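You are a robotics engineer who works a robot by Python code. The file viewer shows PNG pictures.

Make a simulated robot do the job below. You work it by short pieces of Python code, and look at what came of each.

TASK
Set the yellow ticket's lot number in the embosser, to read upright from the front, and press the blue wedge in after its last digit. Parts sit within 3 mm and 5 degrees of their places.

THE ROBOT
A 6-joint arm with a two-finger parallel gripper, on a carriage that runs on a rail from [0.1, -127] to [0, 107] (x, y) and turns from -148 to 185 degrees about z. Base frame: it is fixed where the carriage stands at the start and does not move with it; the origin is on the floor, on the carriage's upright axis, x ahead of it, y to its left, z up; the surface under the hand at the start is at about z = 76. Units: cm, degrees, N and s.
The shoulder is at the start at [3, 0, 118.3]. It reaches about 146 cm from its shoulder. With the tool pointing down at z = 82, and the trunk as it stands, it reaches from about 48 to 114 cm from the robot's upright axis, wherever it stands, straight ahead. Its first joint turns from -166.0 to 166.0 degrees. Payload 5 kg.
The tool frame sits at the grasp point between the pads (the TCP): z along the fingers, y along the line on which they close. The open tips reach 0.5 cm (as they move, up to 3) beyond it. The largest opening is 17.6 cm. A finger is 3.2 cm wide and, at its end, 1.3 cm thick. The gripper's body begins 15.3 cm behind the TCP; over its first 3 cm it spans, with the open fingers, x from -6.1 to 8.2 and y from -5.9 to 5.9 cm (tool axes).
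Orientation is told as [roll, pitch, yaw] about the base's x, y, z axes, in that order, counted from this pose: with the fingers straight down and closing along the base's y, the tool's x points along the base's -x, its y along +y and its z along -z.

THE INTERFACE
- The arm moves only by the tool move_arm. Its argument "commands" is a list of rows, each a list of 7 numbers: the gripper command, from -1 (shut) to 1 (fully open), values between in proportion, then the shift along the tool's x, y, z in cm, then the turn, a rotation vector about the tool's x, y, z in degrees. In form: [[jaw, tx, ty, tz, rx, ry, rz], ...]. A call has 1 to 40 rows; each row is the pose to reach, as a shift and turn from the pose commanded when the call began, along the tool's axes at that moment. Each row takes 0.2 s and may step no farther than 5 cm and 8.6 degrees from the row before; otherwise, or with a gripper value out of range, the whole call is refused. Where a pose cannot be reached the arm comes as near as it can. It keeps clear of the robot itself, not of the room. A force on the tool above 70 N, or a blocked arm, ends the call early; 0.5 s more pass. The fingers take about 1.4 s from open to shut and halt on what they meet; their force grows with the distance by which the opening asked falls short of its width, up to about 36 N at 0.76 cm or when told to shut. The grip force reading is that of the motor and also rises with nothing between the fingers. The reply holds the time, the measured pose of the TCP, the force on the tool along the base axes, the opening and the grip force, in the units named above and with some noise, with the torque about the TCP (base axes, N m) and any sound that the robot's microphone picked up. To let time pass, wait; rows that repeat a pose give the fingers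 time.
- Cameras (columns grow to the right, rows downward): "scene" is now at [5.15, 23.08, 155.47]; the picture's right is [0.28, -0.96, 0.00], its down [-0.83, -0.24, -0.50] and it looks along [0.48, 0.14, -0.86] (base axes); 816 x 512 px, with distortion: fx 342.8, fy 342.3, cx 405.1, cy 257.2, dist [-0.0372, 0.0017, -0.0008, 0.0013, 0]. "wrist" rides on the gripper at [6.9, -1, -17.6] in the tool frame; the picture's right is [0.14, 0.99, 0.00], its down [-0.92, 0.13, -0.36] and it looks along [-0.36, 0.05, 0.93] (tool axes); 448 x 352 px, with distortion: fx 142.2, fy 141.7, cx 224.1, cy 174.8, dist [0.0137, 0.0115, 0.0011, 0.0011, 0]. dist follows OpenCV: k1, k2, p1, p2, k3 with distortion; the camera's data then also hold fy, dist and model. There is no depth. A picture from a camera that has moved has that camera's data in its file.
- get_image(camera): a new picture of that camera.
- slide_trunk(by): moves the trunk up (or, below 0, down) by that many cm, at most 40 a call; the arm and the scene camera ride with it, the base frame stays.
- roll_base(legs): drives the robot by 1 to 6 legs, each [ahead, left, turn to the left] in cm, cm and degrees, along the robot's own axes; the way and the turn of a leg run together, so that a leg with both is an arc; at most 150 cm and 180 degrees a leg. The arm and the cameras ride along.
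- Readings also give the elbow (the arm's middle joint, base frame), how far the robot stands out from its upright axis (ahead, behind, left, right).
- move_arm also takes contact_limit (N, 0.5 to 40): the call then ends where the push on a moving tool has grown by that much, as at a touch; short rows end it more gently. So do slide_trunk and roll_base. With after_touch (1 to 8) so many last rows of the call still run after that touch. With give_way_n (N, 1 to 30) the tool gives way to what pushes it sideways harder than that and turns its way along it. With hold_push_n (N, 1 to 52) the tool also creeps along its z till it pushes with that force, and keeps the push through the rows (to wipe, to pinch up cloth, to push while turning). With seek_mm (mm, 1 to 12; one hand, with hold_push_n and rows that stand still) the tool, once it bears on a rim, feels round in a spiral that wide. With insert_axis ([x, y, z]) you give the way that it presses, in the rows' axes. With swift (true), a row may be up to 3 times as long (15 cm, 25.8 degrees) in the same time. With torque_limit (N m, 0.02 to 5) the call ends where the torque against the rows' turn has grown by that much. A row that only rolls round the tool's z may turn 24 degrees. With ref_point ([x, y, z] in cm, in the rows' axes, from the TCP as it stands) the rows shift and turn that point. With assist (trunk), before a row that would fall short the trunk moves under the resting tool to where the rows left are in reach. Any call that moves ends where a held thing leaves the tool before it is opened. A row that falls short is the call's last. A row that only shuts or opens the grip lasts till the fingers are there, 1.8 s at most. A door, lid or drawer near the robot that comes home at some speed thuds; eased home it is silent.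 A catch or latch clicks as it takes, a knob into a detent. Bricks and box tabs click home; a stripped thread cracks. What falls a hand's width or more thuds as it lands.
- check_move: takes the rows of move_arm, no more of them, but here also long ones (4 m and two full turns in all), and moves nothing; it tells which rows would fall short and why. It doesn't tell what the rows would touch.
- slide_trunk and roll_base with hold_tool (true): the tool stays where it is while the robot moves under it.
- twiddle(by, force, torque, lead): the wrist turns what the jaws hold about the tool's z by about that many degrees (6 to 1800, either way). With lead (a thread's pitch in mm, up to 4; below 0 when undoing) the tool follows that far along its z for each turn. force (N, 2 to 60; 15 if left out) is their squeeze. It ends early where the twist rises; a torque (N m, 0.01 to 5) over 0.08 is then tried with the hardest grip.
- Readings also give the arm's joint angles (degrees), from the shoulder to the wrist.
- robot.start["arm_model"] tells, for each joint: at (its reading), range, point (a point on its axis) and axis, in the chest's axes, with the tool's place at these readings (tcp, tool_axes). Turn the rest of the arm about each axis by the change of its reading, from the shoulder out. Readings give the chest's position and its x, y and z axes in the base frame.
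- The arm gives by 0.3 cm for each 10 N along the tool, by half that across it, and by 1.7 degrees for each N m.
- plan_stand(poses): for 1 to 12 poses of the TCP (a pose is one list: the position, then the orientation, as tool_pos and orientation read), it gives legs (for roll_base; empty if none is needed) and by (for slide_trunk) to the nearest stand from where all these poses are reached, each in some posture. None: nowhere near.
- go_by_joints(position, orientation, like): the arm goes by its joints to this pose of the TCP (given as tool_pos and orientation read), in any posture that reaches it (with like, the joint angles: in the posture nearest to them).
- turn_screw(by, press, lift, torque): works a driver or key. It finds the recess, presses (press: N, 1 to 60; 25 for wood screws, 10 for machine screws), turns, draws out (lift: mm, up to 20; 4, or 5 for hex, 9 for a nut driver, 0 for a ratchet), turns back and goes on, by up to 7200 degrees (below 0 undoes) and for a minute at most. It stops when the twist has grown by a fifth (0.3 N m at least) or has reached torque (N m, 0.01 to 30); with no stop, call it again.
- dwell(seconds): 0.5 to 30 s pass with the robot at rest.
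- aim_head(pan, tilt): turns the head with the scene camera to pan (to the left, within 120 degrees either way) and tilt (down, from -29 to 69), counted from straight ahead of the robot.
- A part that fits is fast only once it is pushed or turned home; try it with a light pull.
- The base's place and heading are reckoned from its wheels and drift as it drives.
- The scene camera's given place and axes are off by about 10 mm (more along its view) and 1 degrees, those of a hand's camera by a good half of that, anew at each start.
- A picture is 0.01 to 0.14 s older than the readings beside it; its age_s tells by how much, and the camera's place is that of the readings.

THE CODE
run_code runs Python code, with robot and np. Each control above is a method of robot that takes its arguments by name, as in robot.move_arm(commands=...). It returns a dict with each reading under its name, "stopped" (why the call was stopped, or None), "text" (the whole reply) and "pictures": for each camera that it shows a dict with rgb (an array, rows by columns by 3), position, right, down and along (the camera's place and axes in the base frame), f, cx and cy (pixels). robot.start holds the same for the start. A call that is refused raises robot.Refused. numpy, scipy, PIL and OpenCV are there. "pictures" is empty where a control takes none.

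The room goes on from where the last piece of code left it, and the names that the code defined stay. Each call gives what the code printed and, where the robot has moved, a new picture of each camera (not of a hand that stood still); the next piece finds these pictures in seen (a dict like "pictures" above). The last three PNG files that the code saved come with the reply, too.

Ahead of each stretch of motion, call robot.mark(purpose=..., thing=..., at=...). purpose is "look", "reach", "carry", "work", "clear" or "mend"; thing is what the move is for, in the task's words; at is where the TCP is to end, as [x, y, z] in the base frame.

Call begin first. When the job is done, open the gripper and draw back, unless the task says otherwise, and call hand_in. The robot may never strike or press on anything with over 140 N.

Request:
begin()

```text
The code runs in /workdir/runs/start0.
time_s: 0.0
tool_pos: [67.83, -30.43, 105.21]
orientation: [0.0, -0.1, 0.0]
wrist_force: [0.1, -0.7, -0.2]
torque: [0.03, 0.01, -0.01]
finger_gap: 17.61
grip_force: 0.0
joint angles: [25.2, 31.4, 0.0, 108.2, 0.0, 40.4, -25.2]
elbow: [36.59, -16.36, 171.44]
trunk travel left (down, up): [-15.0, 20.0]
robot x, y, heading: [-0.35, -0.2, 0.1]
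stands out: [74.9, 24.7, 130.0, 150.0]
chest position: [-0.01, 0.05, 118.3]
chest axes: [[1.0, 0.0, 0.0], [0.0, 1.0, 0.0], [0.0, 0.0, 1.0]]
head pan, tilt: [16.2, 59.8]
at 0 s; pictures: scene, wrist
```

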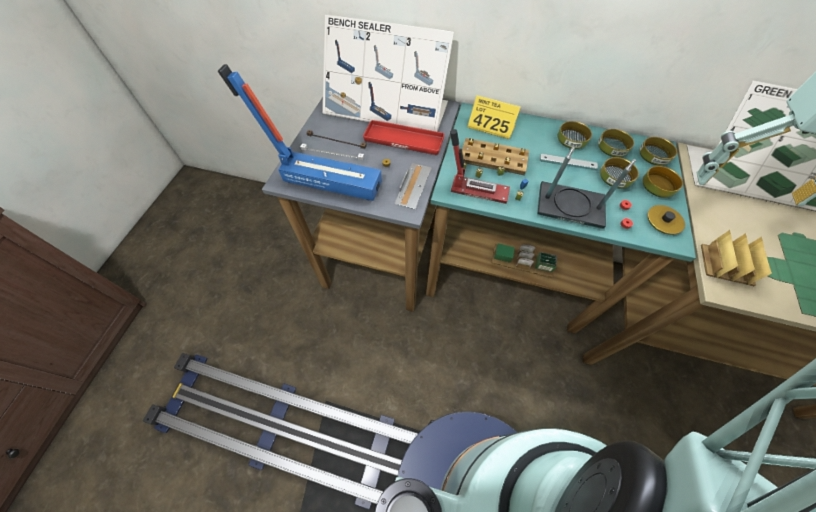

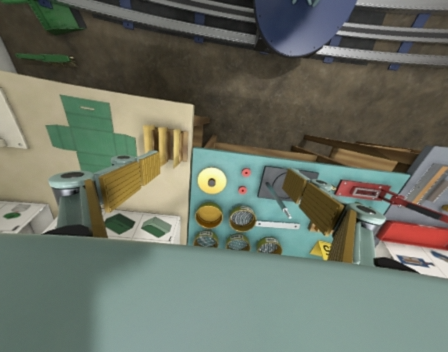

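```python
import numpy as np, cv2
from PIL import Image
print(robot.start.keys())
for k,v in robot.start.items():
    if k not in('pictures','text'): print(k,v)
p=robot.start['pictures']
for k,v in p.items():
    print(k,{a:b for a,b in v.items() if a!='rgb'})
im=p['scene']['rgb']
def crop(im,box,s,fn):
    x0,y0,x1,y1=box
    c=cv2.resize(im[y0:y1,x0:x1],None,fx=s,fy=s,interpolation=cv2.INTER_CUBIC)
    Image.fromarray(c).save(fn)
crop(im,(430,90,570,220),7,'a.png')
```

```text
dict_keys(['stopped', 'text', 'time_s', 'tool_pos', 'orientation', 'wrist_force', 'torque', 'finger_gap', 'grip_force', 'joint angles', 'elbow', 'trunk travel left (down, up)', 'robot x, y, heading', 'stands out', 'chest position', 'chest axes', 'head pan, tilt', 'pictures', 'arm_model'])
stopped None
time_s 0.0
tool_pos [67.83, -30.43, 105.21]
orientation [0.0, -0.1, 0.0]
wrist_force [0.1, -0.7, -0.2]
torque [0.03, 0.01, -0.01]
finger_gap 17.61
grip_force 0.0
joint angles [25.2, 31.4, 0.0, 108.2, 0.0, 40.4, -25.2]
elbow [36.59, -16.36, 171.44]
trunk travel left (down, up) [-15.0, 20.0]
robot x, y, heading [-0.35, -0.2, 0.1]
stands out [74.9, 24.7, 130.0, 150.0]
chest position [-0.01, 0.05, 118.3]
chest axes [[1.0, 0.0, 0.0], [0.0, 1.0, 0.0], [0.0, 0.0, 1.0]]
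head pan, tilt [16.2, 59.8]
arm_model {'at': [25.22, 31.44, 0.0, 108.19, -0.01, 40.37, -25.21], 'range': [[-164.0, 164.0], [-84.0, 118.0], [0.0, 0.0], [2.0, 147.0], [-164.0, 164.0], [-115.0, 115.0], [-172.0, 172.0]], 'point': [[3.0, 0.0, -17.8], [3.0, 0.0, 0.0], [12.2, -4.33, 16.63], [37.13, -16.07, 53.08], [49.05, -21.68, 44.53], [67.8, -30.51, 20.16], [67.8, -30.51, 13.16]], 'axis': [[0.0, 0.0, -1.0], [0.426, 0.9047, 0.0], [0.0, 0.0, 0.0], [0.426, 0.9047, 0.0], [0.5861, -0.276, -0.7618], [0.426, 0.9047, -0.0001], [0.0, -0.0001, -1.0]], 'slides': [False, False, False, False, False, False, False], 'tcp': [67.79, -30.52, -13.14], 'tool_axes': [[-1.0, 0.0, 0.0], [0.0, 1.0, -0.0001], [0.0, -0.0001, -1.0]]}
scene {'position': array([  5.15,  23.08, 155.47]), 'right': array([ 0.2791, -0.9603,  0.    ]), 'down': array([-0.8299, -0.2412, -0.5031]), 'along': array([ 0.4832,  0.1404, -0.8642]), 'f': 342.8, 'cx': 405.1, 'cy': 257.2, 'fy': 342.3, 'dist': array([-0.0372,  0.0017, -0.0008,  0.0013,  0.    ]), 'model': 'radial', 'age_s': 0.047}
wrist {'position': array([ 60.99, -31.5 , 122.62]), 'right': array([-1.367e-01,  9.906e-01,  8.000e-04]), 'down': array([0.9236, 0.1271, 0.3617]), 'along': array([ 0.3581,  0.0502, -0.9323]), 'f': 142.2, 'cx': 224.1, 'cy': 174.8, 'fy': 141.7, 'dist': array([0.0137, 0.0115, 0.0011, 0.0011, 0.    ]), 'model': 'radial', 'age_s': 0.045}
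at 0 s; pictures: a.png
```

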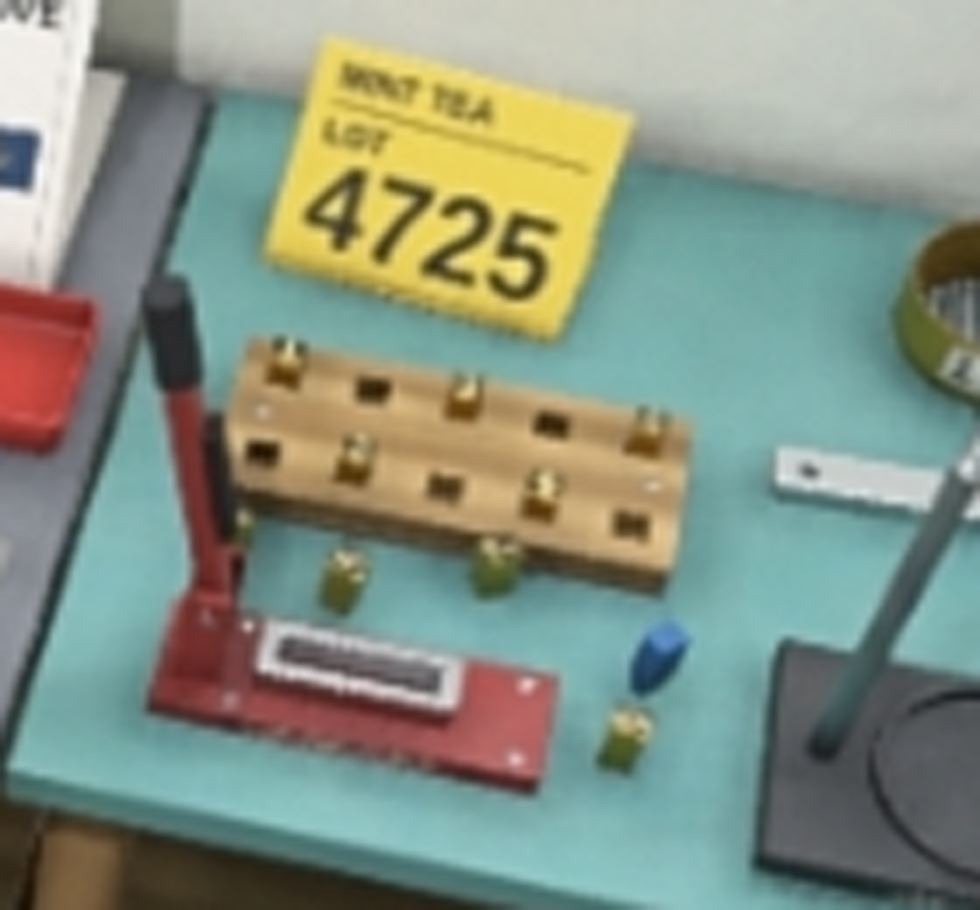

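```python
from scipy.spatial.transform import Rotation as Rot
def KD(c):
    return np.array([[c['f'],0,c['cx']],[0,c['fy'],c['cy']],[0,0,1.]]),np.array(c['dist'],float)
def Rc(c): return np.array([c['right'],c['down'],c['along']],float)
def ray(c,u,v):
    K,D=KD(c)
    n=cv2.undistortPoints(np.array([[[u,v]]],float),K,D)[0,0]
    d=Rc(c).T@np.array([n[0],n[1],1.]); return d/np.linalg.norm(d)
def hit(c,u,v,z):
    d=ray(c,u,v);o=np.array(c['position'],float);return o+d*(z-o[2])/d[2]
def proj(c,P):
    P=np.atleast_2d(np.array(P,float));K,D=KD(c)
    q=(P-np.array(c['position']))@Rc(c).T
    return cv2.projectPoints(q,np.zeros(3),np.zeros(3),K,D)[0][:,0]
s0=robot.start['pictures']['scene']
def fromcrop(x,y,box,s): return box[0]+(x+.5)/s-.5, box[1]+(y+.5)/s-.5
for n,(x,y,z) in dict(chanL=(275,650,78),chanR=(445,683,78),baseFL=(150,712,76),baseFR=(537,790,76),baseBR=(557,680,77),lever=(165,285,95),hinge=(215,600,80),
   t1=(345,560,78),t2=(497,548,78),t3=(630,718,78),t0=(240,520,78),wedge=(665,635,79),rackFR=(665,592,76),rackBR=(692,422,78),rackBL=(250,342,78),r1=(287,352,79),r2=(465,387,79),r3=(648,420,79),r4=(355,448,79),r5=(541,482,79),tFL=(8,775,76),ticketL=(268,262,76),ticketR=(555,340,76)).items():
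    print(n,hit(s0,*fromcrop(x,y,(430,90),7),z).round(1))
ims=[robot.get_image(camera='scene') for i in range(8)]
print(ims[0].keys())
```

```text
chanL [78.8 24.5 78. ]
chanR [79.  17.2 78. ]
baseFL [75.6 29.1 76. ]
baseFR [76.  12.4 76. ]
baseBR [81.5 12.5 77. ]
lever [79.4 31.6 95. ]
hinge [79.  27.5 80. ]
t1 [84.9 22.6 78. ]
t2 [87.5 16.2 78. ]
t3 [79.3  9.4 78. ]
t0 [86.  27.5 78. ]
wedge [83.4  8.7 79. ]
rackFR [89.1  8.4 76. ]
rackBR [98.1  8.7 78. ]
rackBL [97.5 29.3 78. ]
r1 [96.2 27.4 79. ]
r2 [96.2 19.2 79. ]
r3 [96.4 10.8 79. ]
r4 [90.8 23.3 79. ]
r5 [91.1 15.  79. ]
tFL [70.5 34.2 76. ]
ticketL [105.9  29.7  76. ]
ticketR [104.3  15.3  76. ]
dict_keys(['stopped', 'text', 'taken', 'pictures'])
at 0 s; pictures: none, as the robot has not moved
```

```python
def stack(cam,n=12):
    L=[robot.get_image(camera=cam)['pictures'][cam] for i in range(n)]
    c=dict(L[-1]); c['avg']=np.mean([l['rgb'].astype(np.float32) for l in L],0); c['rgb']=np.clip(c['avg']+.5,0,255).astype(np.uint8)
    for k in ('position','right','down','along'): c[k]=np.mean([l[k] for l in L],0)
    return c
S0=stack('scene',16); W0=stack('wrist',16)
crop(S0['rgb'],(440,120,660,235),5,'a.png')
crop(W0['rgb'],(240,140,448,270),5,'b.png')
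crop(S0['rgb'],(445,130,535,210),12,'c.png')
```

```text
at 0 s; pictures: a.png, b.png, c.png
```

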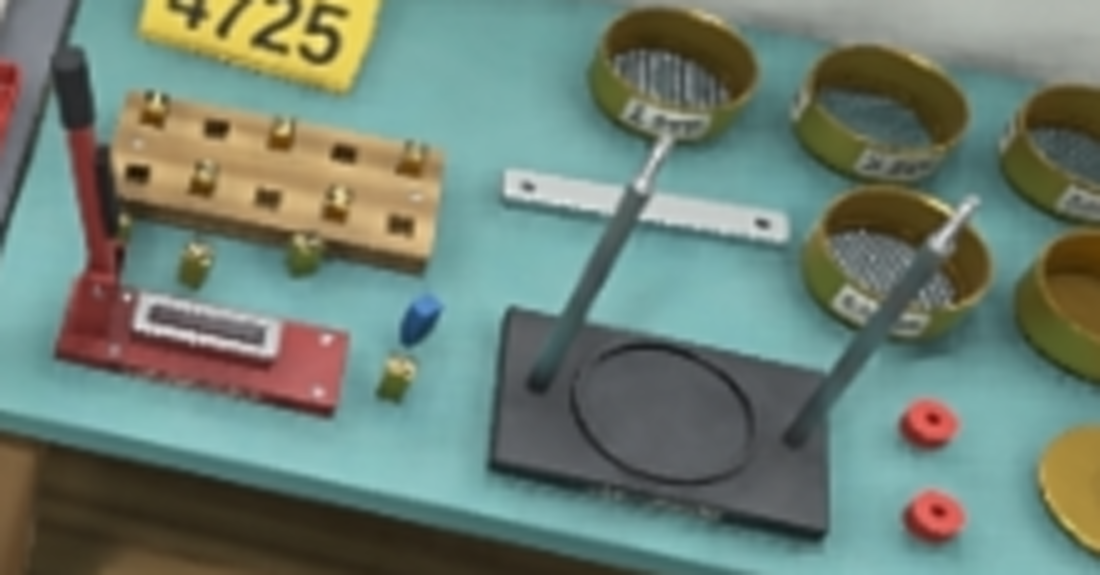

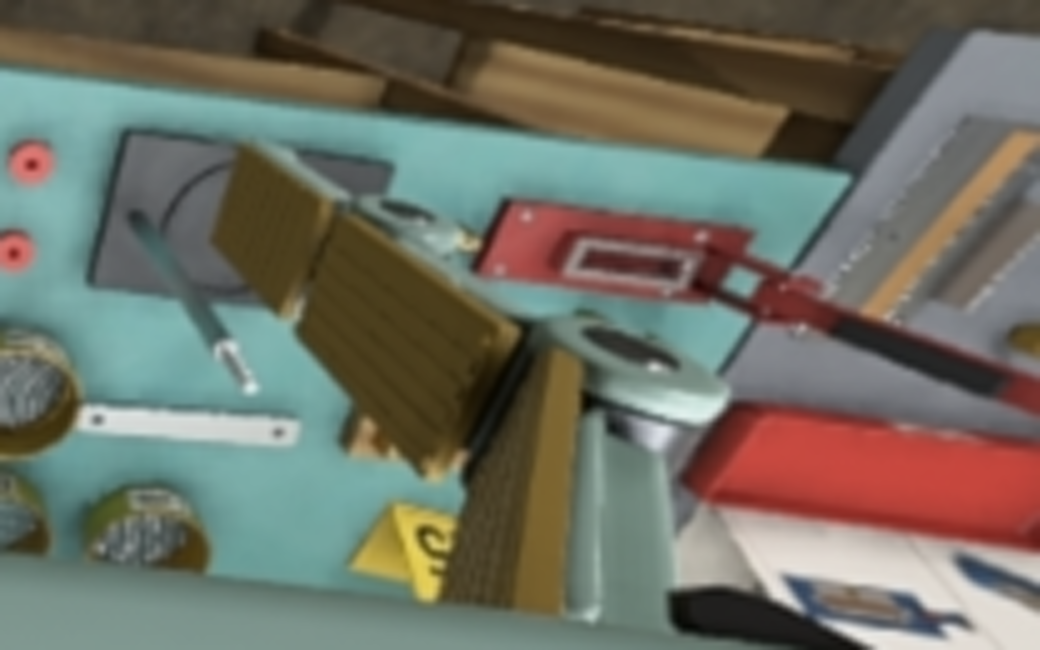

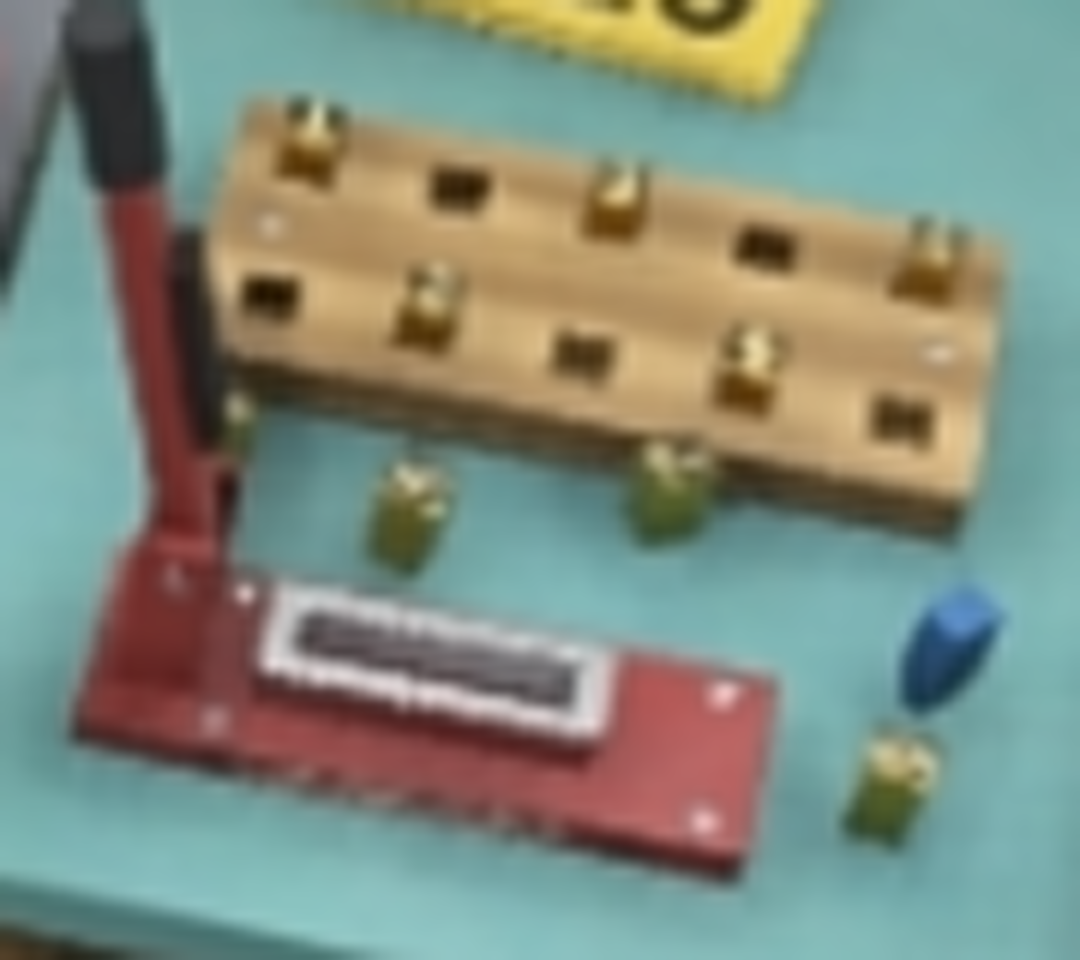

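```python
def tri(obs):
    A=np.zeros((3,3));b=np.zeros(3)
    for c,u,v in obs:
        d=ray(c,u,v);M=np.eye(3)-np.outer(d,d);A+=M;b+=M@np.array(c['position'])
    P=np.linalg.solve(A,b)
    return P,[np.linalg.norm(np.cross(P-np.array(c['position']),ray(c,u,v))).round(2) for c,u,v in obs]
A=lambda x,y:(S0,*fromcrop(x,y,(440,120),5)); B=lambda x,y:(W0,*fromcrop(x,y,(240,140),5))
for n,o in dict(post2tip=[A(972,202),B(250,388)],post2base=[A(795,440),B(135,215)],scrFR=[A(321,391),B(526,215)],scrBR=[A(326,340),B(498,271)],scrFL=[A(114,350),B(703,237)],
  nut1=[A(931,418),B(14,253)],nut2=[A(936,511),B(32,164)],hole1=[A(527,187),B(279,431)],hole2=[A(762,223),B(97,419)],
  chFR=[A(272,358),B(578,238)],chBR=[A(279,321),B(562,276)],chFL=[A(132,328),B(698,252)],corner=[(S0,431.5,200.5),B(852,176)]).items():
    P,e=tri(o);print(n,P.round(1),e)
print(hit(S0,*A(538,383)[1:],77), [hit(S0,*A(668,142)[1:],z).round(1) for z in (90,92,94,96)])
print([hit(S0,*A(70,52)[1:],z).round(1) for z in (90,92,94,96,98)])
```

```text
post2tip [ 80.1 -13.5  95.8] [np.float64(0.5), np.float64(0.5)]
post2base [ 79.7 -13.7  77.6] [np.float64(0.58), np.float64(0.58)]
scrFR [76.2 13.3 76.8] [np.float64(0.53), np.float64(0.53)]
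scrBR [80.7 13.6 76.5] [np.float64(0.42), np.float64(0.42)]
scrFL [76.1 25.7 76.6] [np.float64(0.45), np.float64(0.45)]
nut1 [ 83.7 -21.5  77.6] [np.float64(0.55), np.float64(0.55)]
nut2 [ 76.8 -21.6  77.6] [np.float64(0.49), np.float64(0.49)]
hole1 [97.4  2.8 76.4] [np.float64(0.59), np.float64(0.59)]
hole2 [ 98.2 -12.   76.6] [np.float64(0.64), np.float64(0.64)]
chFR [77.1 16.6 77.7] [np.float64(0.52), np.float64(0.52)]
chBR [79.9 16.6 77.9] [np.float64(0.49), np.float64(0.49)]
chFL [77.1 25.  77.6] [np.float64(0.59), np.float64(0.59)]
corner [70.7 33.9 75.3] [np.float64(0.3), np.float64(0.3)]
[81.00018076  1.11338913 77.        ] [array([88. , -0.9, 90. ]), array([85.5, -0.2, 92. ]), array([83. ,  0.5, 94. ]), array([80.4,  1.3, 96. ])]
[array([85.7, 32.2, 90. ]), array([83.3, 31.9, 92. ]), array([80.8, 31.6, 94. ]), array([78.4, 31.4, 96. ]), array([75.9, 31.1, 98. ])]
at 0 s; pictures: none, as the robot has not moved
```

```python
from scipy.interpolate import PchipInterpolator, CubicSpline
R0=np.diag([-1.,1,-1])
def RR(o): return Rot.from_euler('xyz',o,degrees=True).as_matrix()@R0
def OO(R): return Rot.from_matrix(R@R0).as_euler('xyz',degrees=True)
st=dict(p=np.array([67.81,-30.45,105.19]),R=RR([0,0,0]),jaw=1.0)
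LOG=[]
def row(p,R,jaw):
    return [float(jaw),*map(float,st['R'].T@(np.array(p)-st['p'])),*map(float,Rot.from_matrix(st['R'].T@R).as_rotvec(degrees=True))]
def path(wps,step=3.5,astep=7.0,ease=True):
    # wps: list of (pos, [r,p,y], jaw); smooth path from the commanded pose
    o0=OO(st['R']); 
    X=[np.r_[st['p'],o0,st['jaw']]]+[np.r_[p,o,j] for p,o,j in wps]
    X=np.array(X,float)
    if abs(X[0,5]-X[1,5])>200 : X[0,5]+=360*np.sign(X[1,5]-X[0,5]) if abs(abs(X[0,5])-180)<25 else 0
    d=[max(np.linalg.norm(b[:3]-a[:3])/step,np.linalg.norm(b[3:6]-a[3:6])/astep,0.3) for a,b in zip(X[:-1],X[1:])]
    t=np.r_[0,np.cumsum(d)]; f=PchipInterpolator(t,X)
    n=int(np.ceil(t[-1]))+(1 if ease else 0)
    while True:
        s=np.arange(1,n+1)/n
        if ease: s=0.65*s+0.35*(3*s**2-2*s**3)
        Y=f(s*t[-1]); Z=np.vstack([X[0],Y])
        dp=np.linalg.norm(np.diff(Z[:,:3],axis=0),axis=1).max()
        da=max(np.degrees(Rot.from_matrix(RR(a[3:6]).T@RR(b[3:6])).magnitude()) for a,b in zip(Z[:-1],Z[1:]))
        if dp<4.8 and da<8.2: break
        n+=1
    return [(y[:3],RR(y[3:6]),float(np.clip(y[6],-1,1))) for y in Y]
def brief(r):
    print({k:r.get(k) for k in ('stopped','time_s','tool_pos','orientation','wrist_force','torque','finger_gap','grip_force')})
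def run(P,show=True,**kw):
    r=None
    while P:
        Q,P=P[:40],P[40:]
        r=robot.move_arm(commands=[row(*q) for q in Q],**kw); LOG.append(r)
        if r['stopped']:
            st.update(p=np.array(r['tool_pos'],float),R=RR(r['orientation']),jaw=Q[-1][2]); print('STOP',r['text']); break
        st.update(p=np.array(Q[-1][0],float),R=Q[-1][1],jaw=Q[-1][2])
    if show: brief(r)
    return r
def check(P): return robot.check_move(commands=[row(*q) for q in P])['text']
V={}
def view(name,n=10):
    c=stack('wrist',n); c['cmd_p']=st['p'].copy(); c['cmd_R']=st['R'].copy(); c['read']={k:LOG[-1].get(k) for k in ('tool_pos','orientation','finger_gap','joint angles')}
    V[name]=c; return c
P=path([([78,-6,105],[0,0,42],1),([86,16,101],[0,0,84],1),([87,19,88],[0,0,90],1)])
print(len(P),check(P))
for q in P: print(q[0].round(1),OO(q[1]).round(0))
```

```text
20 every row is in reach
[ 68.7 -28.4 105.2] [0. 0. 3.]
[ 69.7 -26.1 105.2] [0. 0. 7.]
[ 70.9 -23.5 105.2] [ 0.  0. 11.]
[ 72.  -20.7 105.2] [ 0.  0. 16.]
[ 73.3 -17.7 105.1] [ 0.  0. 21.]
[ 74.6 -14.6 105.1] [ 0.  0. 27.]
[ 75.9 -11.3 105.1] [ 0.  0. 32.]
[ 77.2  -8.  105. ] [ 0.  0. 38.]
[ 78.6  -4.5 105. ] [ 0.  0. 45.]
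[ 80.1  -0.5 104.7] [ 0.  0. 52.]
[ 81.6   3.6 104.3] [ 0.  0. 60.]
[ 83.1   7.7 103.7] [ 0.  0. 68.]
[ 84.3  11.2 103. ] [ 0.  0. 75.]
[ 85.3  14.  102.1] [ 0.  0. 80.]
[ 85.9  15.8 101.1] [ 0.  0. 84.]
[86.3 16.9 99.6] [ 0.  0. 86.]
[86.6 17.8 97. ] [ 0.  0. 88.]
[86.8 18.5 93.9] [ 0.  0. 89.]
[87.  18.9 90.8] [ 0.  0. 90.]
[87. 19. 88.] [ 0.  0. 90.]
at 0 s; pictures: scene, wrist
```

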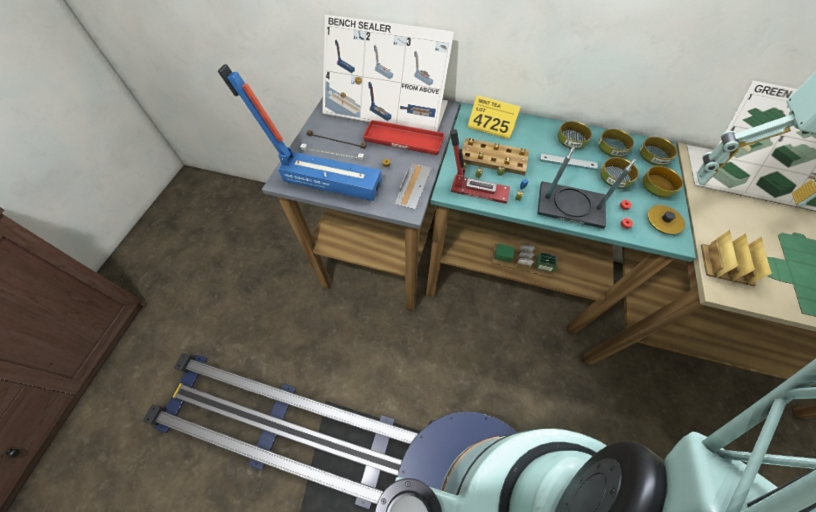

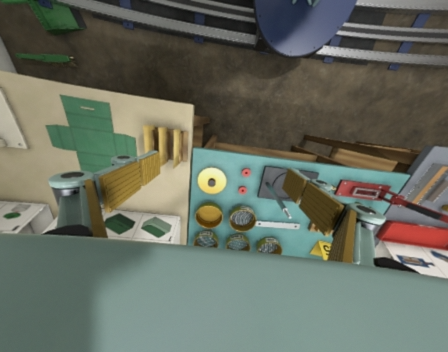

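```python
V['w0']=W0; W0['cmd_p']=st['p'].copy(); W0['cmd_R']=st['R'].copy(); W0['read']={k:robot.start[k] for k in ('tool_pos','orientation','finger_gap','joint angles')}
robot.mark(purpose="look",thing="digit types and embosser channel",at=[87,19,85])
r=run(path([([78,-6,105],[0,0,42],1),([86,16,101],[0,0,84],1),([87,19,85],[0,0,90],1)]))
c=view('w1',16)
print(r['text'])
crop(c['rgb'],(130,70,320,250),5.5,'a.png')
def ortho(c,z,xr,yr,s=50,interp=cv2.INTER_LANCZOS4):
    # picture as read from the front: up = +x, left = +y
    xs=np.arange(xr[1],xr[0],-1/s); ys=np.arange(yr[1],yr[0],-1/s)
    X,Y=np.meshgrid(xs,ys,indexing='ij')
    q=(np.stack([X,Y,np.full_like(X,z)],-1)-c['position'])@Rc(c).T
    x=q[...,0]/q[...,2];y=q[...,1]/q[...,2];k1,k2,p1,p2,k3=c['dist'];r2=x*x+y*y;g=1+k1*r2+k2*r2*r2
    u=c['f']*(x*g+2*p1*x*y+p2*(r2+2*x*x))+c['cx'];v=c['fy']*(y*g+p1*(r2+2*y*y)+2*p2*x*y)+c['cy']
    return np.clip(cv2.remap(c['avg'],u.astype(np.float32),v.astype(np.float32),interp),0,255).astype(np.uint8)
Image.fromarray(ortho(c,78.5,(74,100),(5,33),40)).save('b.png')
```

```text
{'stopped': None, 'time_s': 4.8, 'tool_pos': [86.84, 18.75, 85.16], 'orientation': [0.1, 0.3, 89.9], 'wrist_force': [0.3, 0.0, -0.3], 'torque': [0.05, 0.03, -0.03], 'finger_gap': 17.61, 'grip_force': 0.1}
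time_s: 4.8
tool_pos: [86.84, 18.75, 85.16]
orientation: [0.1, 0.3, 89.9]
wrist_force: [0.3, 0.0, -0.3]
torque: [0.05, 0.03, -0.03]
finger_gap: 17.61
grip_force: 0.1
joint angles: [-12.8, 53.0, 0.0, 90.9, -0.4, 36.1, -76.8]
elbow: [56.39, 12.16, 153.88]
joints allow a turn about the tool's z of: [250.0, -90.0]
trunk travel left (down, up): [-15.0, 20.0]
robot x, y, heading: [-0.35, -0.2, 0.1]
stands out: [98.8, 24.7, 130.0, 150.0]
chest position: [0.01, 0.05, 118.3]
chest axes: [[1.0, 0.0, -0.0001], [0.0, 1.0, 0.0], [0.0001, 0.0, 1.0]]
head pan, tilt: [16.2, 59.8]
at 5 s; pictures: scene, wrist, a.png, b.png
```

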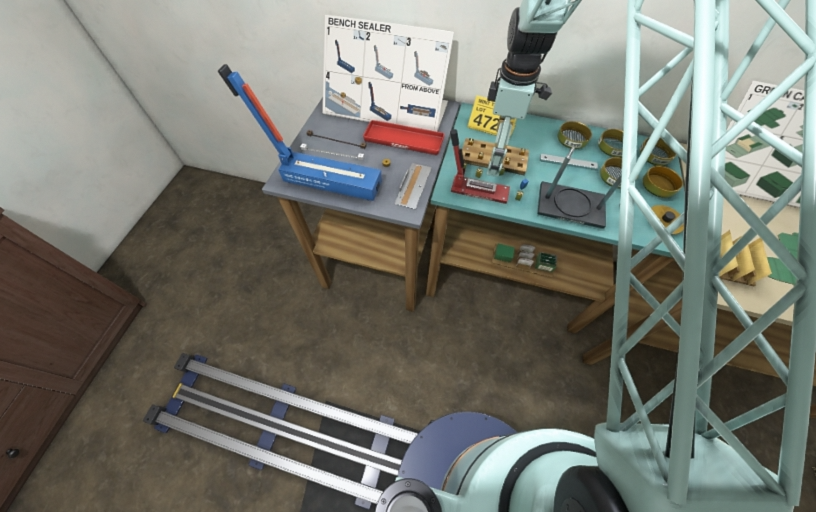

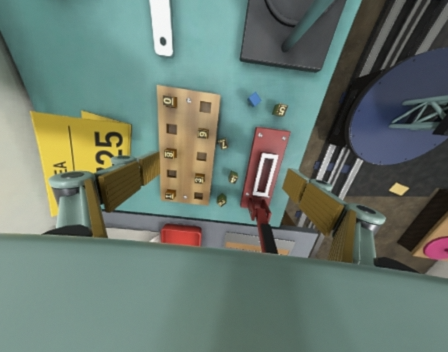

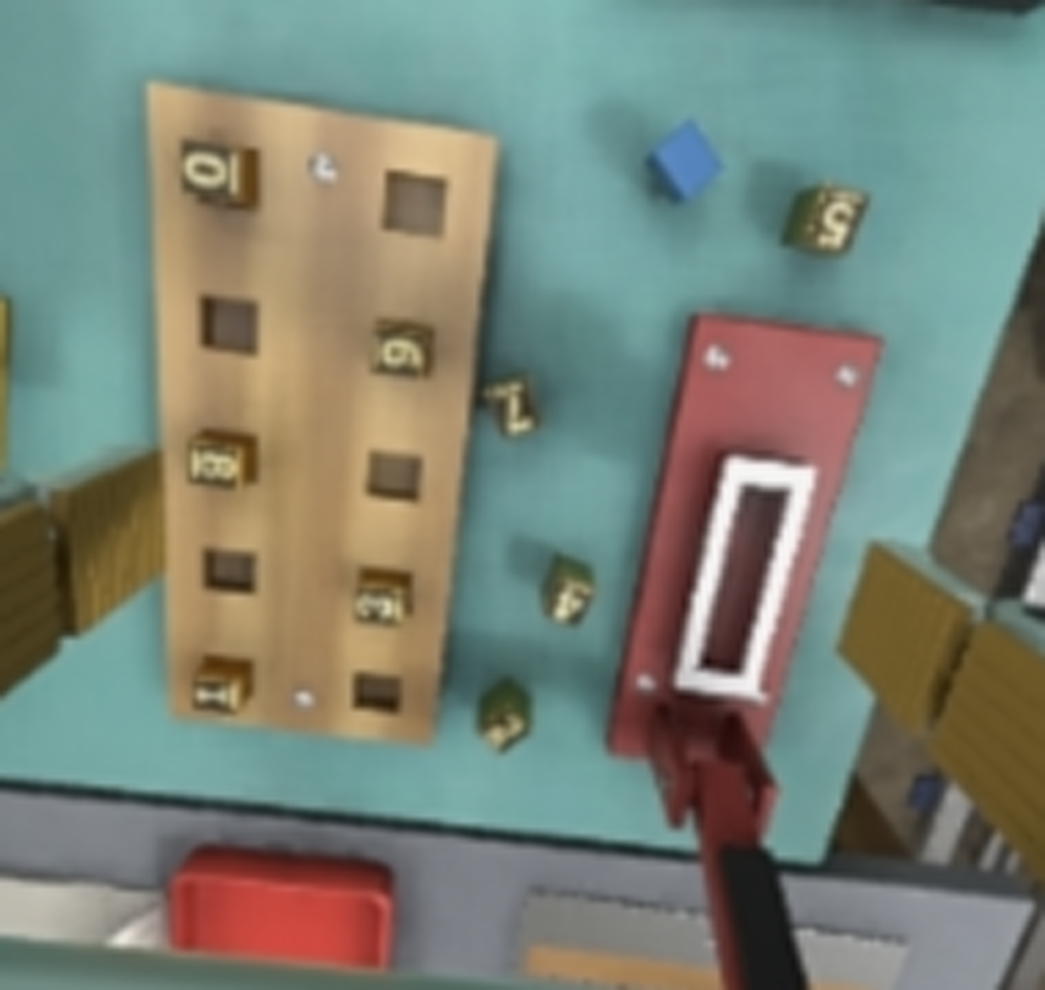

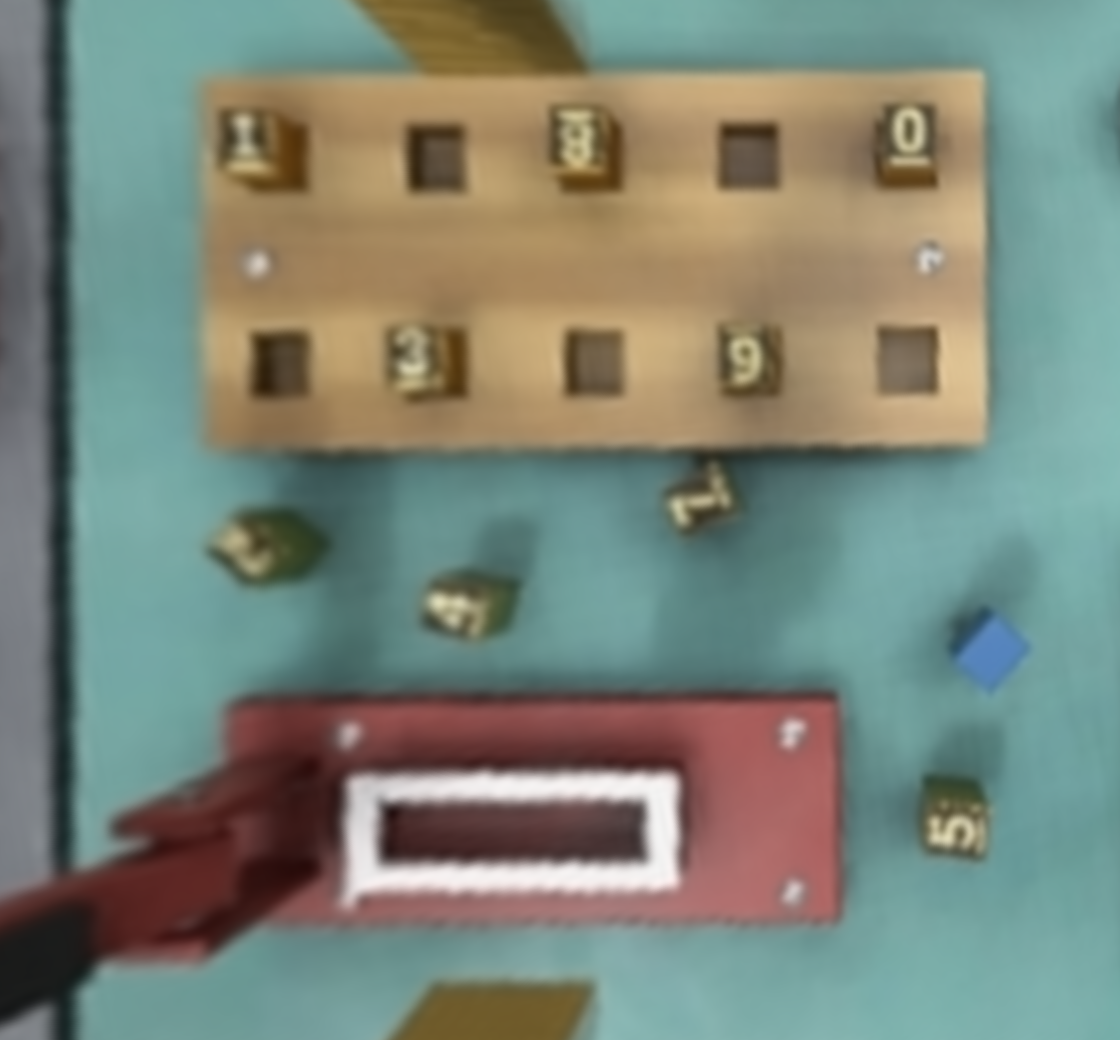

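```python
def tiles(c,items,half=1.6,s=110):
    T=[]
    for (x,y,z) in items:
        t=ortho(c,z,(x-half,x+half),(y-half,y+half),s)[:int(2*half*s),:int(2*half*s)].copy()
        T.append(t)
    return T
T=tiles(c,[(86.3,26.8,78.5),(84.8,21.6,78.5),(87.5,15.5,78.5),(79.3,9.1,78.5),(83.7,8.3,78.5),(96.6,10.3,78.5)])
Image.fromarray(np.vstack([np.hstack(T[:3]),np.hstack(T[3:])])).save('a.png')
Image.fromarray(ortho(c,78,(75,84),(10,28),60)).save('b.png')
S1=stack('scene',12)
crop(S1['rgb'],(440,40,580,215),6,'c.png')
print(c['position'],c['right'],c['down'],c['along'])
for i in range(4): 
    r=robot.get_image(camera='wrist'); print(r['pictures']['wrist']['position'],r['pictures']['wrist']['along'],r['text'])
```

```text
[ 87.8   11.86 102.72] [-9.903e-01 -1.388e-01  2.000e-04] [-0.1296  0.9248  0.3578] [-0.0498  0.3543 -0.9338]
[ 87.8   11.86 102.72] [-0.0498  0.3543 -0.9338] taken
[ 87.8   11.86 102.72] [-0.0498  0.3543 -0.9338] taken
[ 87.8   11.86 102.72] [-0.0498  0.3543 -0.9338] taken
[ 87.8   11.86 102.72] [-0.0498  0.3543 -0.9338] taken
at 5 s; pictures: a.png, b.png, c.png
```

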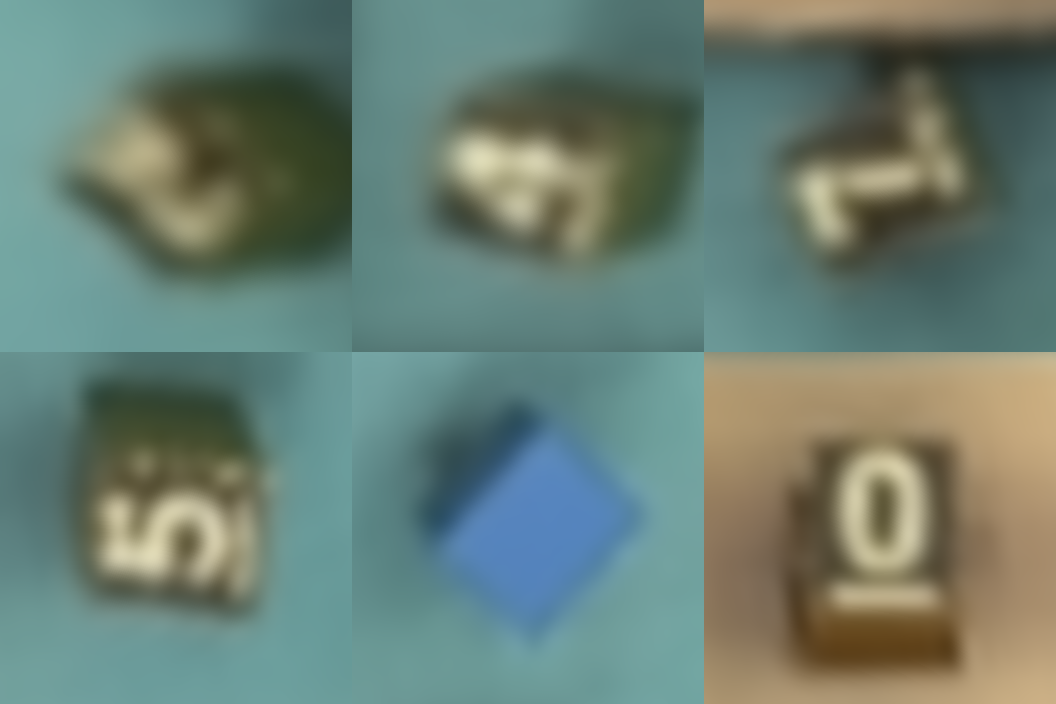

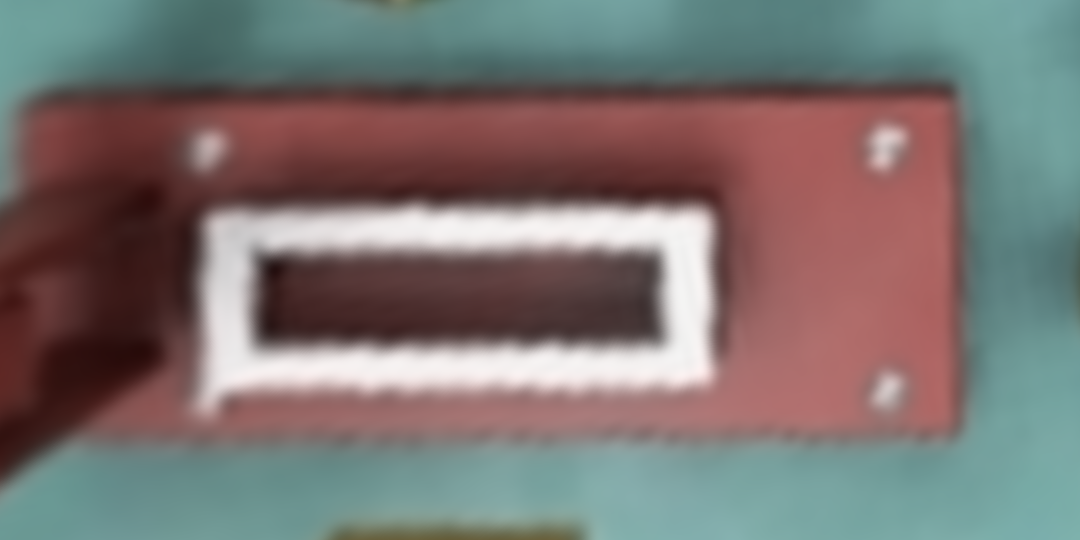

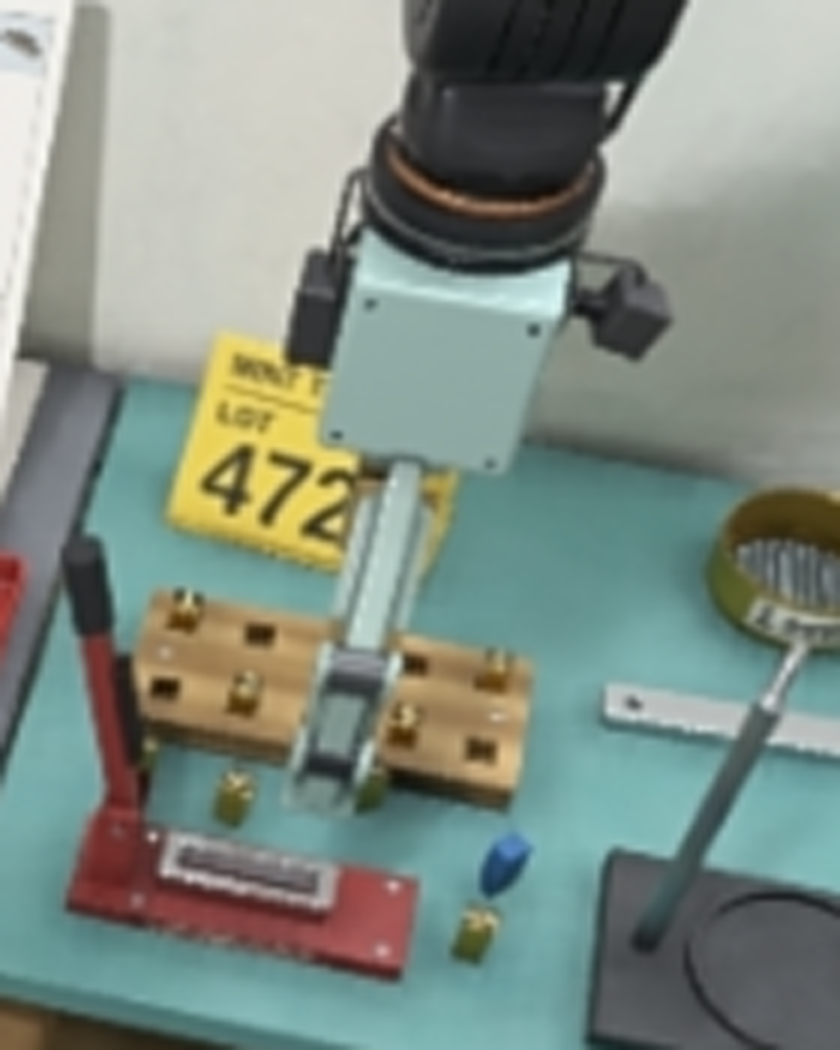

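```python
for n in ('w0','w1'):
    c=V[n]; Rt=RR(c['read']['orientation']); 
    print(n,(Rt.T@(c['position']-c['read']['tool_pos'])).round(2),(Rc(c)@Rt).round(4))
    Rt=c['cmd_R']; print(' cmd',(Rt.T@(c['position']-c['cmd_p'])).round(2),(Rc(c)@Rt).round(4))
c=V['w1']
def overlay(c,box,s,pts=(),lines=(),fn='a.png',gain=1.0):
    x0,y0,x1,y1=box
    im=np.clip(cv2.resize(c['avg'][y0:y1,x0:x1],None,fx=s,fy=s,interpolation=cv2.INTER_CUBIC)*gain,0,255).astype(np.uint8).copy()
    tr=lambda uv:((uv-np.array([x0,y0])+.5)*s-.5)
    for P in pts:
        q=tr(proj(c,P)[0]); cv2.circle(im,tuple(np.round(q).astype(int).tolist()),3,(255,0,0),-1)
    for L in lines:
        q=tr(proj(c,L)); cv2.polylines(im,[np.round(q).astype(np.int32)],False,(255,0,255),1,cv2.LINE_AA)
    if fn: Image.fromarray(im).save(fn)
    return im
Rt=RR(c['read']['orientation']);pt=np.array(c['read']['tool_pos'])
pts=[pt+Rt@np.array([a,b,z]) for a in(-1.6,1.6) for b in(-8.8,8.8) for z in (0.5,)]
i1=overlay(V['w0'],(90,140,180,220),6,fn=None,gain=1.3);i2=overlay(V['w0'],(270,155,360,235),6,fn=None,gain=1.3)
i3=overlay(c,(90,140,180,220),6,pts,fn=None,gain=1.3);i4=overlay(c,(270,155,360,235),6,pts,fn=None,gain=1.3)
Image.fromarray(np.vstack([np.hstack([i1,i2]),np.hstack([i3,i4])])).save('a.png')
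def boxlines(pt,Rt,xr,yr,zr):
    L=[]
    for z in zr: L.append([pt+Rt@np.array([x,y,z]) for x,y in [(xr[0],yr[0]),(xr[1],yr[0]),(xr[1],yr[1]),(xr[0],yr[1]),(xr[0],yr[0])]])
    for x in xr:
        for y in yr: L.append([pt+Rt@np.array([x,y,z]) for z in zr])
    return L
overlay(S1,(460,50,570,200),7,pts+[c['position']],boxlines(pt,Rt,(-6.1,8.2),(-5.9,5.9),(-15.3,-18.3)),'b.png')
```

```text
w0 [  6.81  -1.07 -17.42] [[ 0.1367  0.9906 -0.001 ]
 [-0.9242  0.1271 -0.3601]
 [-0.3565  0.0502  0.9329]]
 cmd [  6.82  -1.05 -17.43] [[ 1.367e-01  9.906e-01 -8.000e-04]
 [-9.236e-01  1.271e-01 -3.617e-01]
 [-3.581e-01  5.020e-02  9.323e-01]]
w1 [  6.98  -0.94 -17.53] [[ 0.1405  0.9901  0.0023]
 [-0.9227  0.1318 -0.3624]
 [-0.3591  0.0488  0.932 ]]
 cmd [  7.14  -0.8  -17.72] [[ 1.388e-01  9.903e-01 -2.000e-04]
 [-9.248e-01  1.296e-01 -3.578e-01]
 [-3.543e-01  4.980e-02  9.338e-01]]
at 5 s; pictures: a.png, b.png
```

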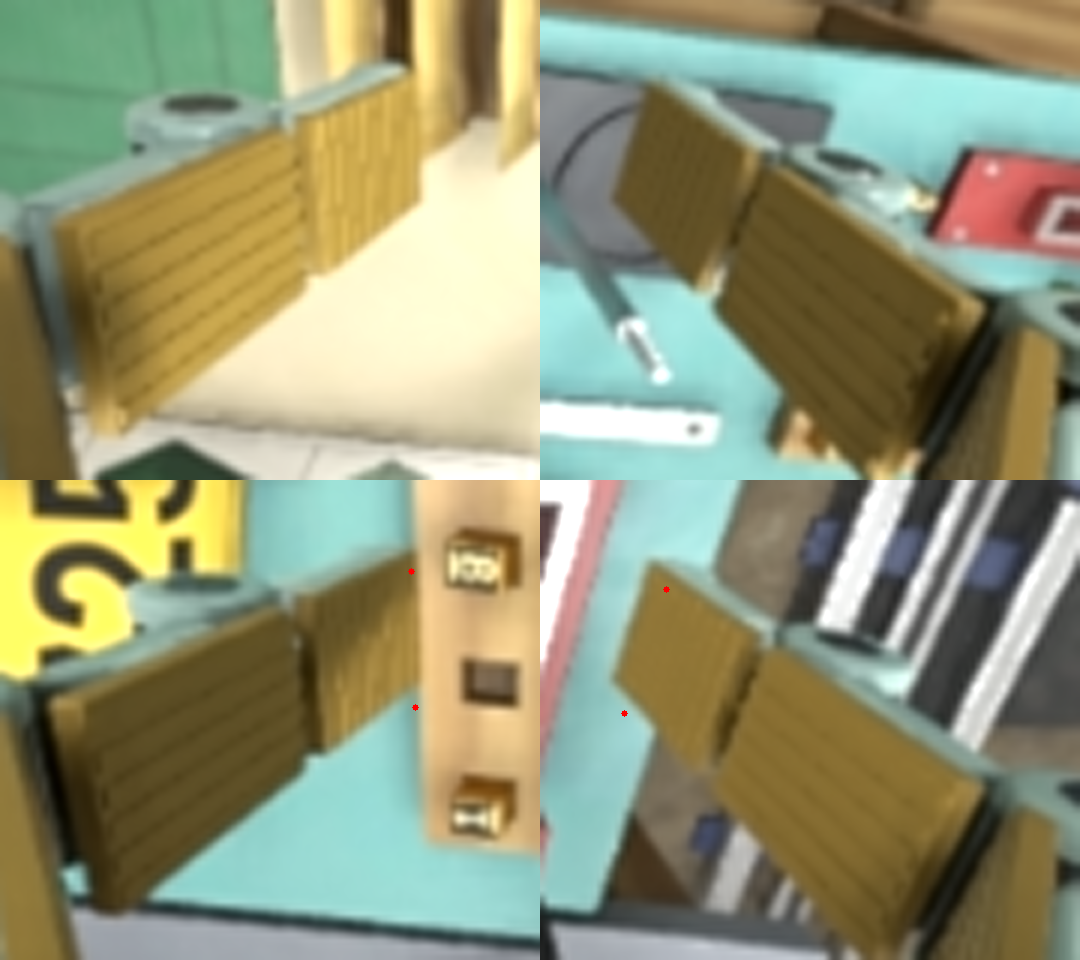

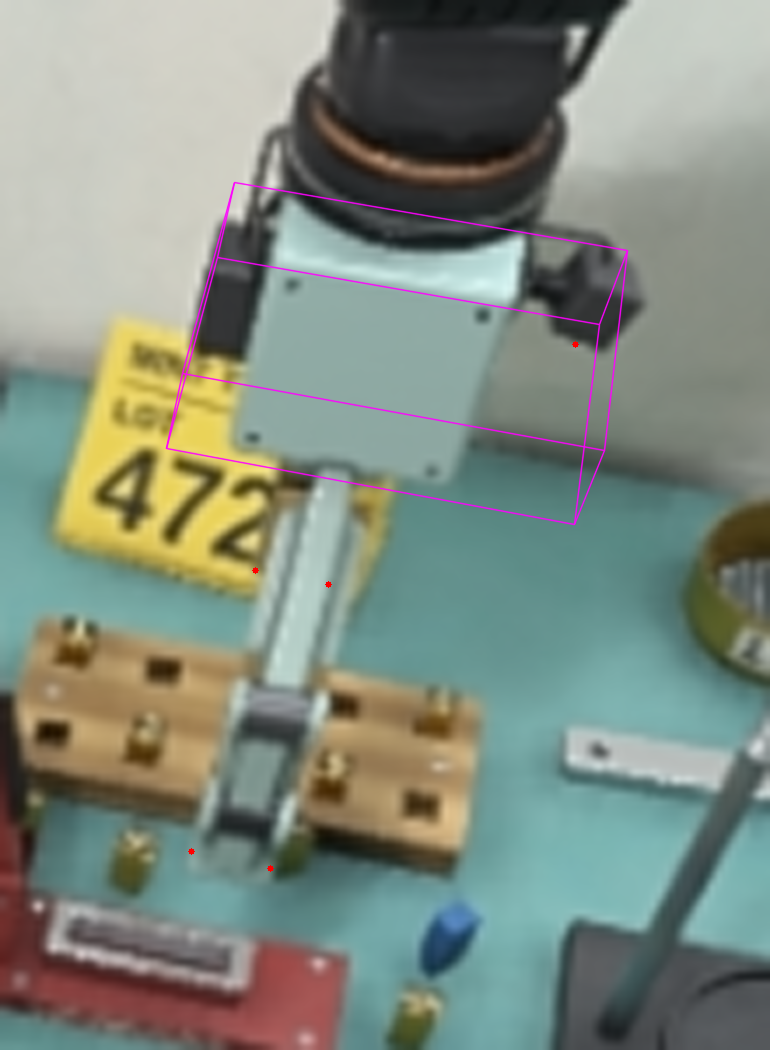

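```python
J=lambda gap: gap/8.8-1
robot.mark(purpose="reach",thing="type 4",at=[85.5,21.8,80.5])
r=run(path([([85.6,21.8,84.0],[0,0,165],J(4.5))],astep=7))
c=view('w2',16)
crop(c['rgb'],(120,70,320,250),5.5,'a.png')
Image.fromarray(ortho(c,78.5,(74,100),(5,33),40)).save('b.png')
S2=stack('scene',12)
crop(S2['rgb'],(430,40,570,215),6,'c.png')
```

```text
{'stopped': None, 'time_s': 7.6, 'tool_pos': [85.69, 21.8, 84.05], 'orientation': [0.3, 0.0, 165.4], 'wrist_force': [-0.4, -0.2, 0.9], 'torque': [-0.04, 0.04, 0.01], 'finger_gap': 4.54, 'grip_force': 0.0}
at 8 s; pictures: scene, wrist, a.png, b.png, c.png
```

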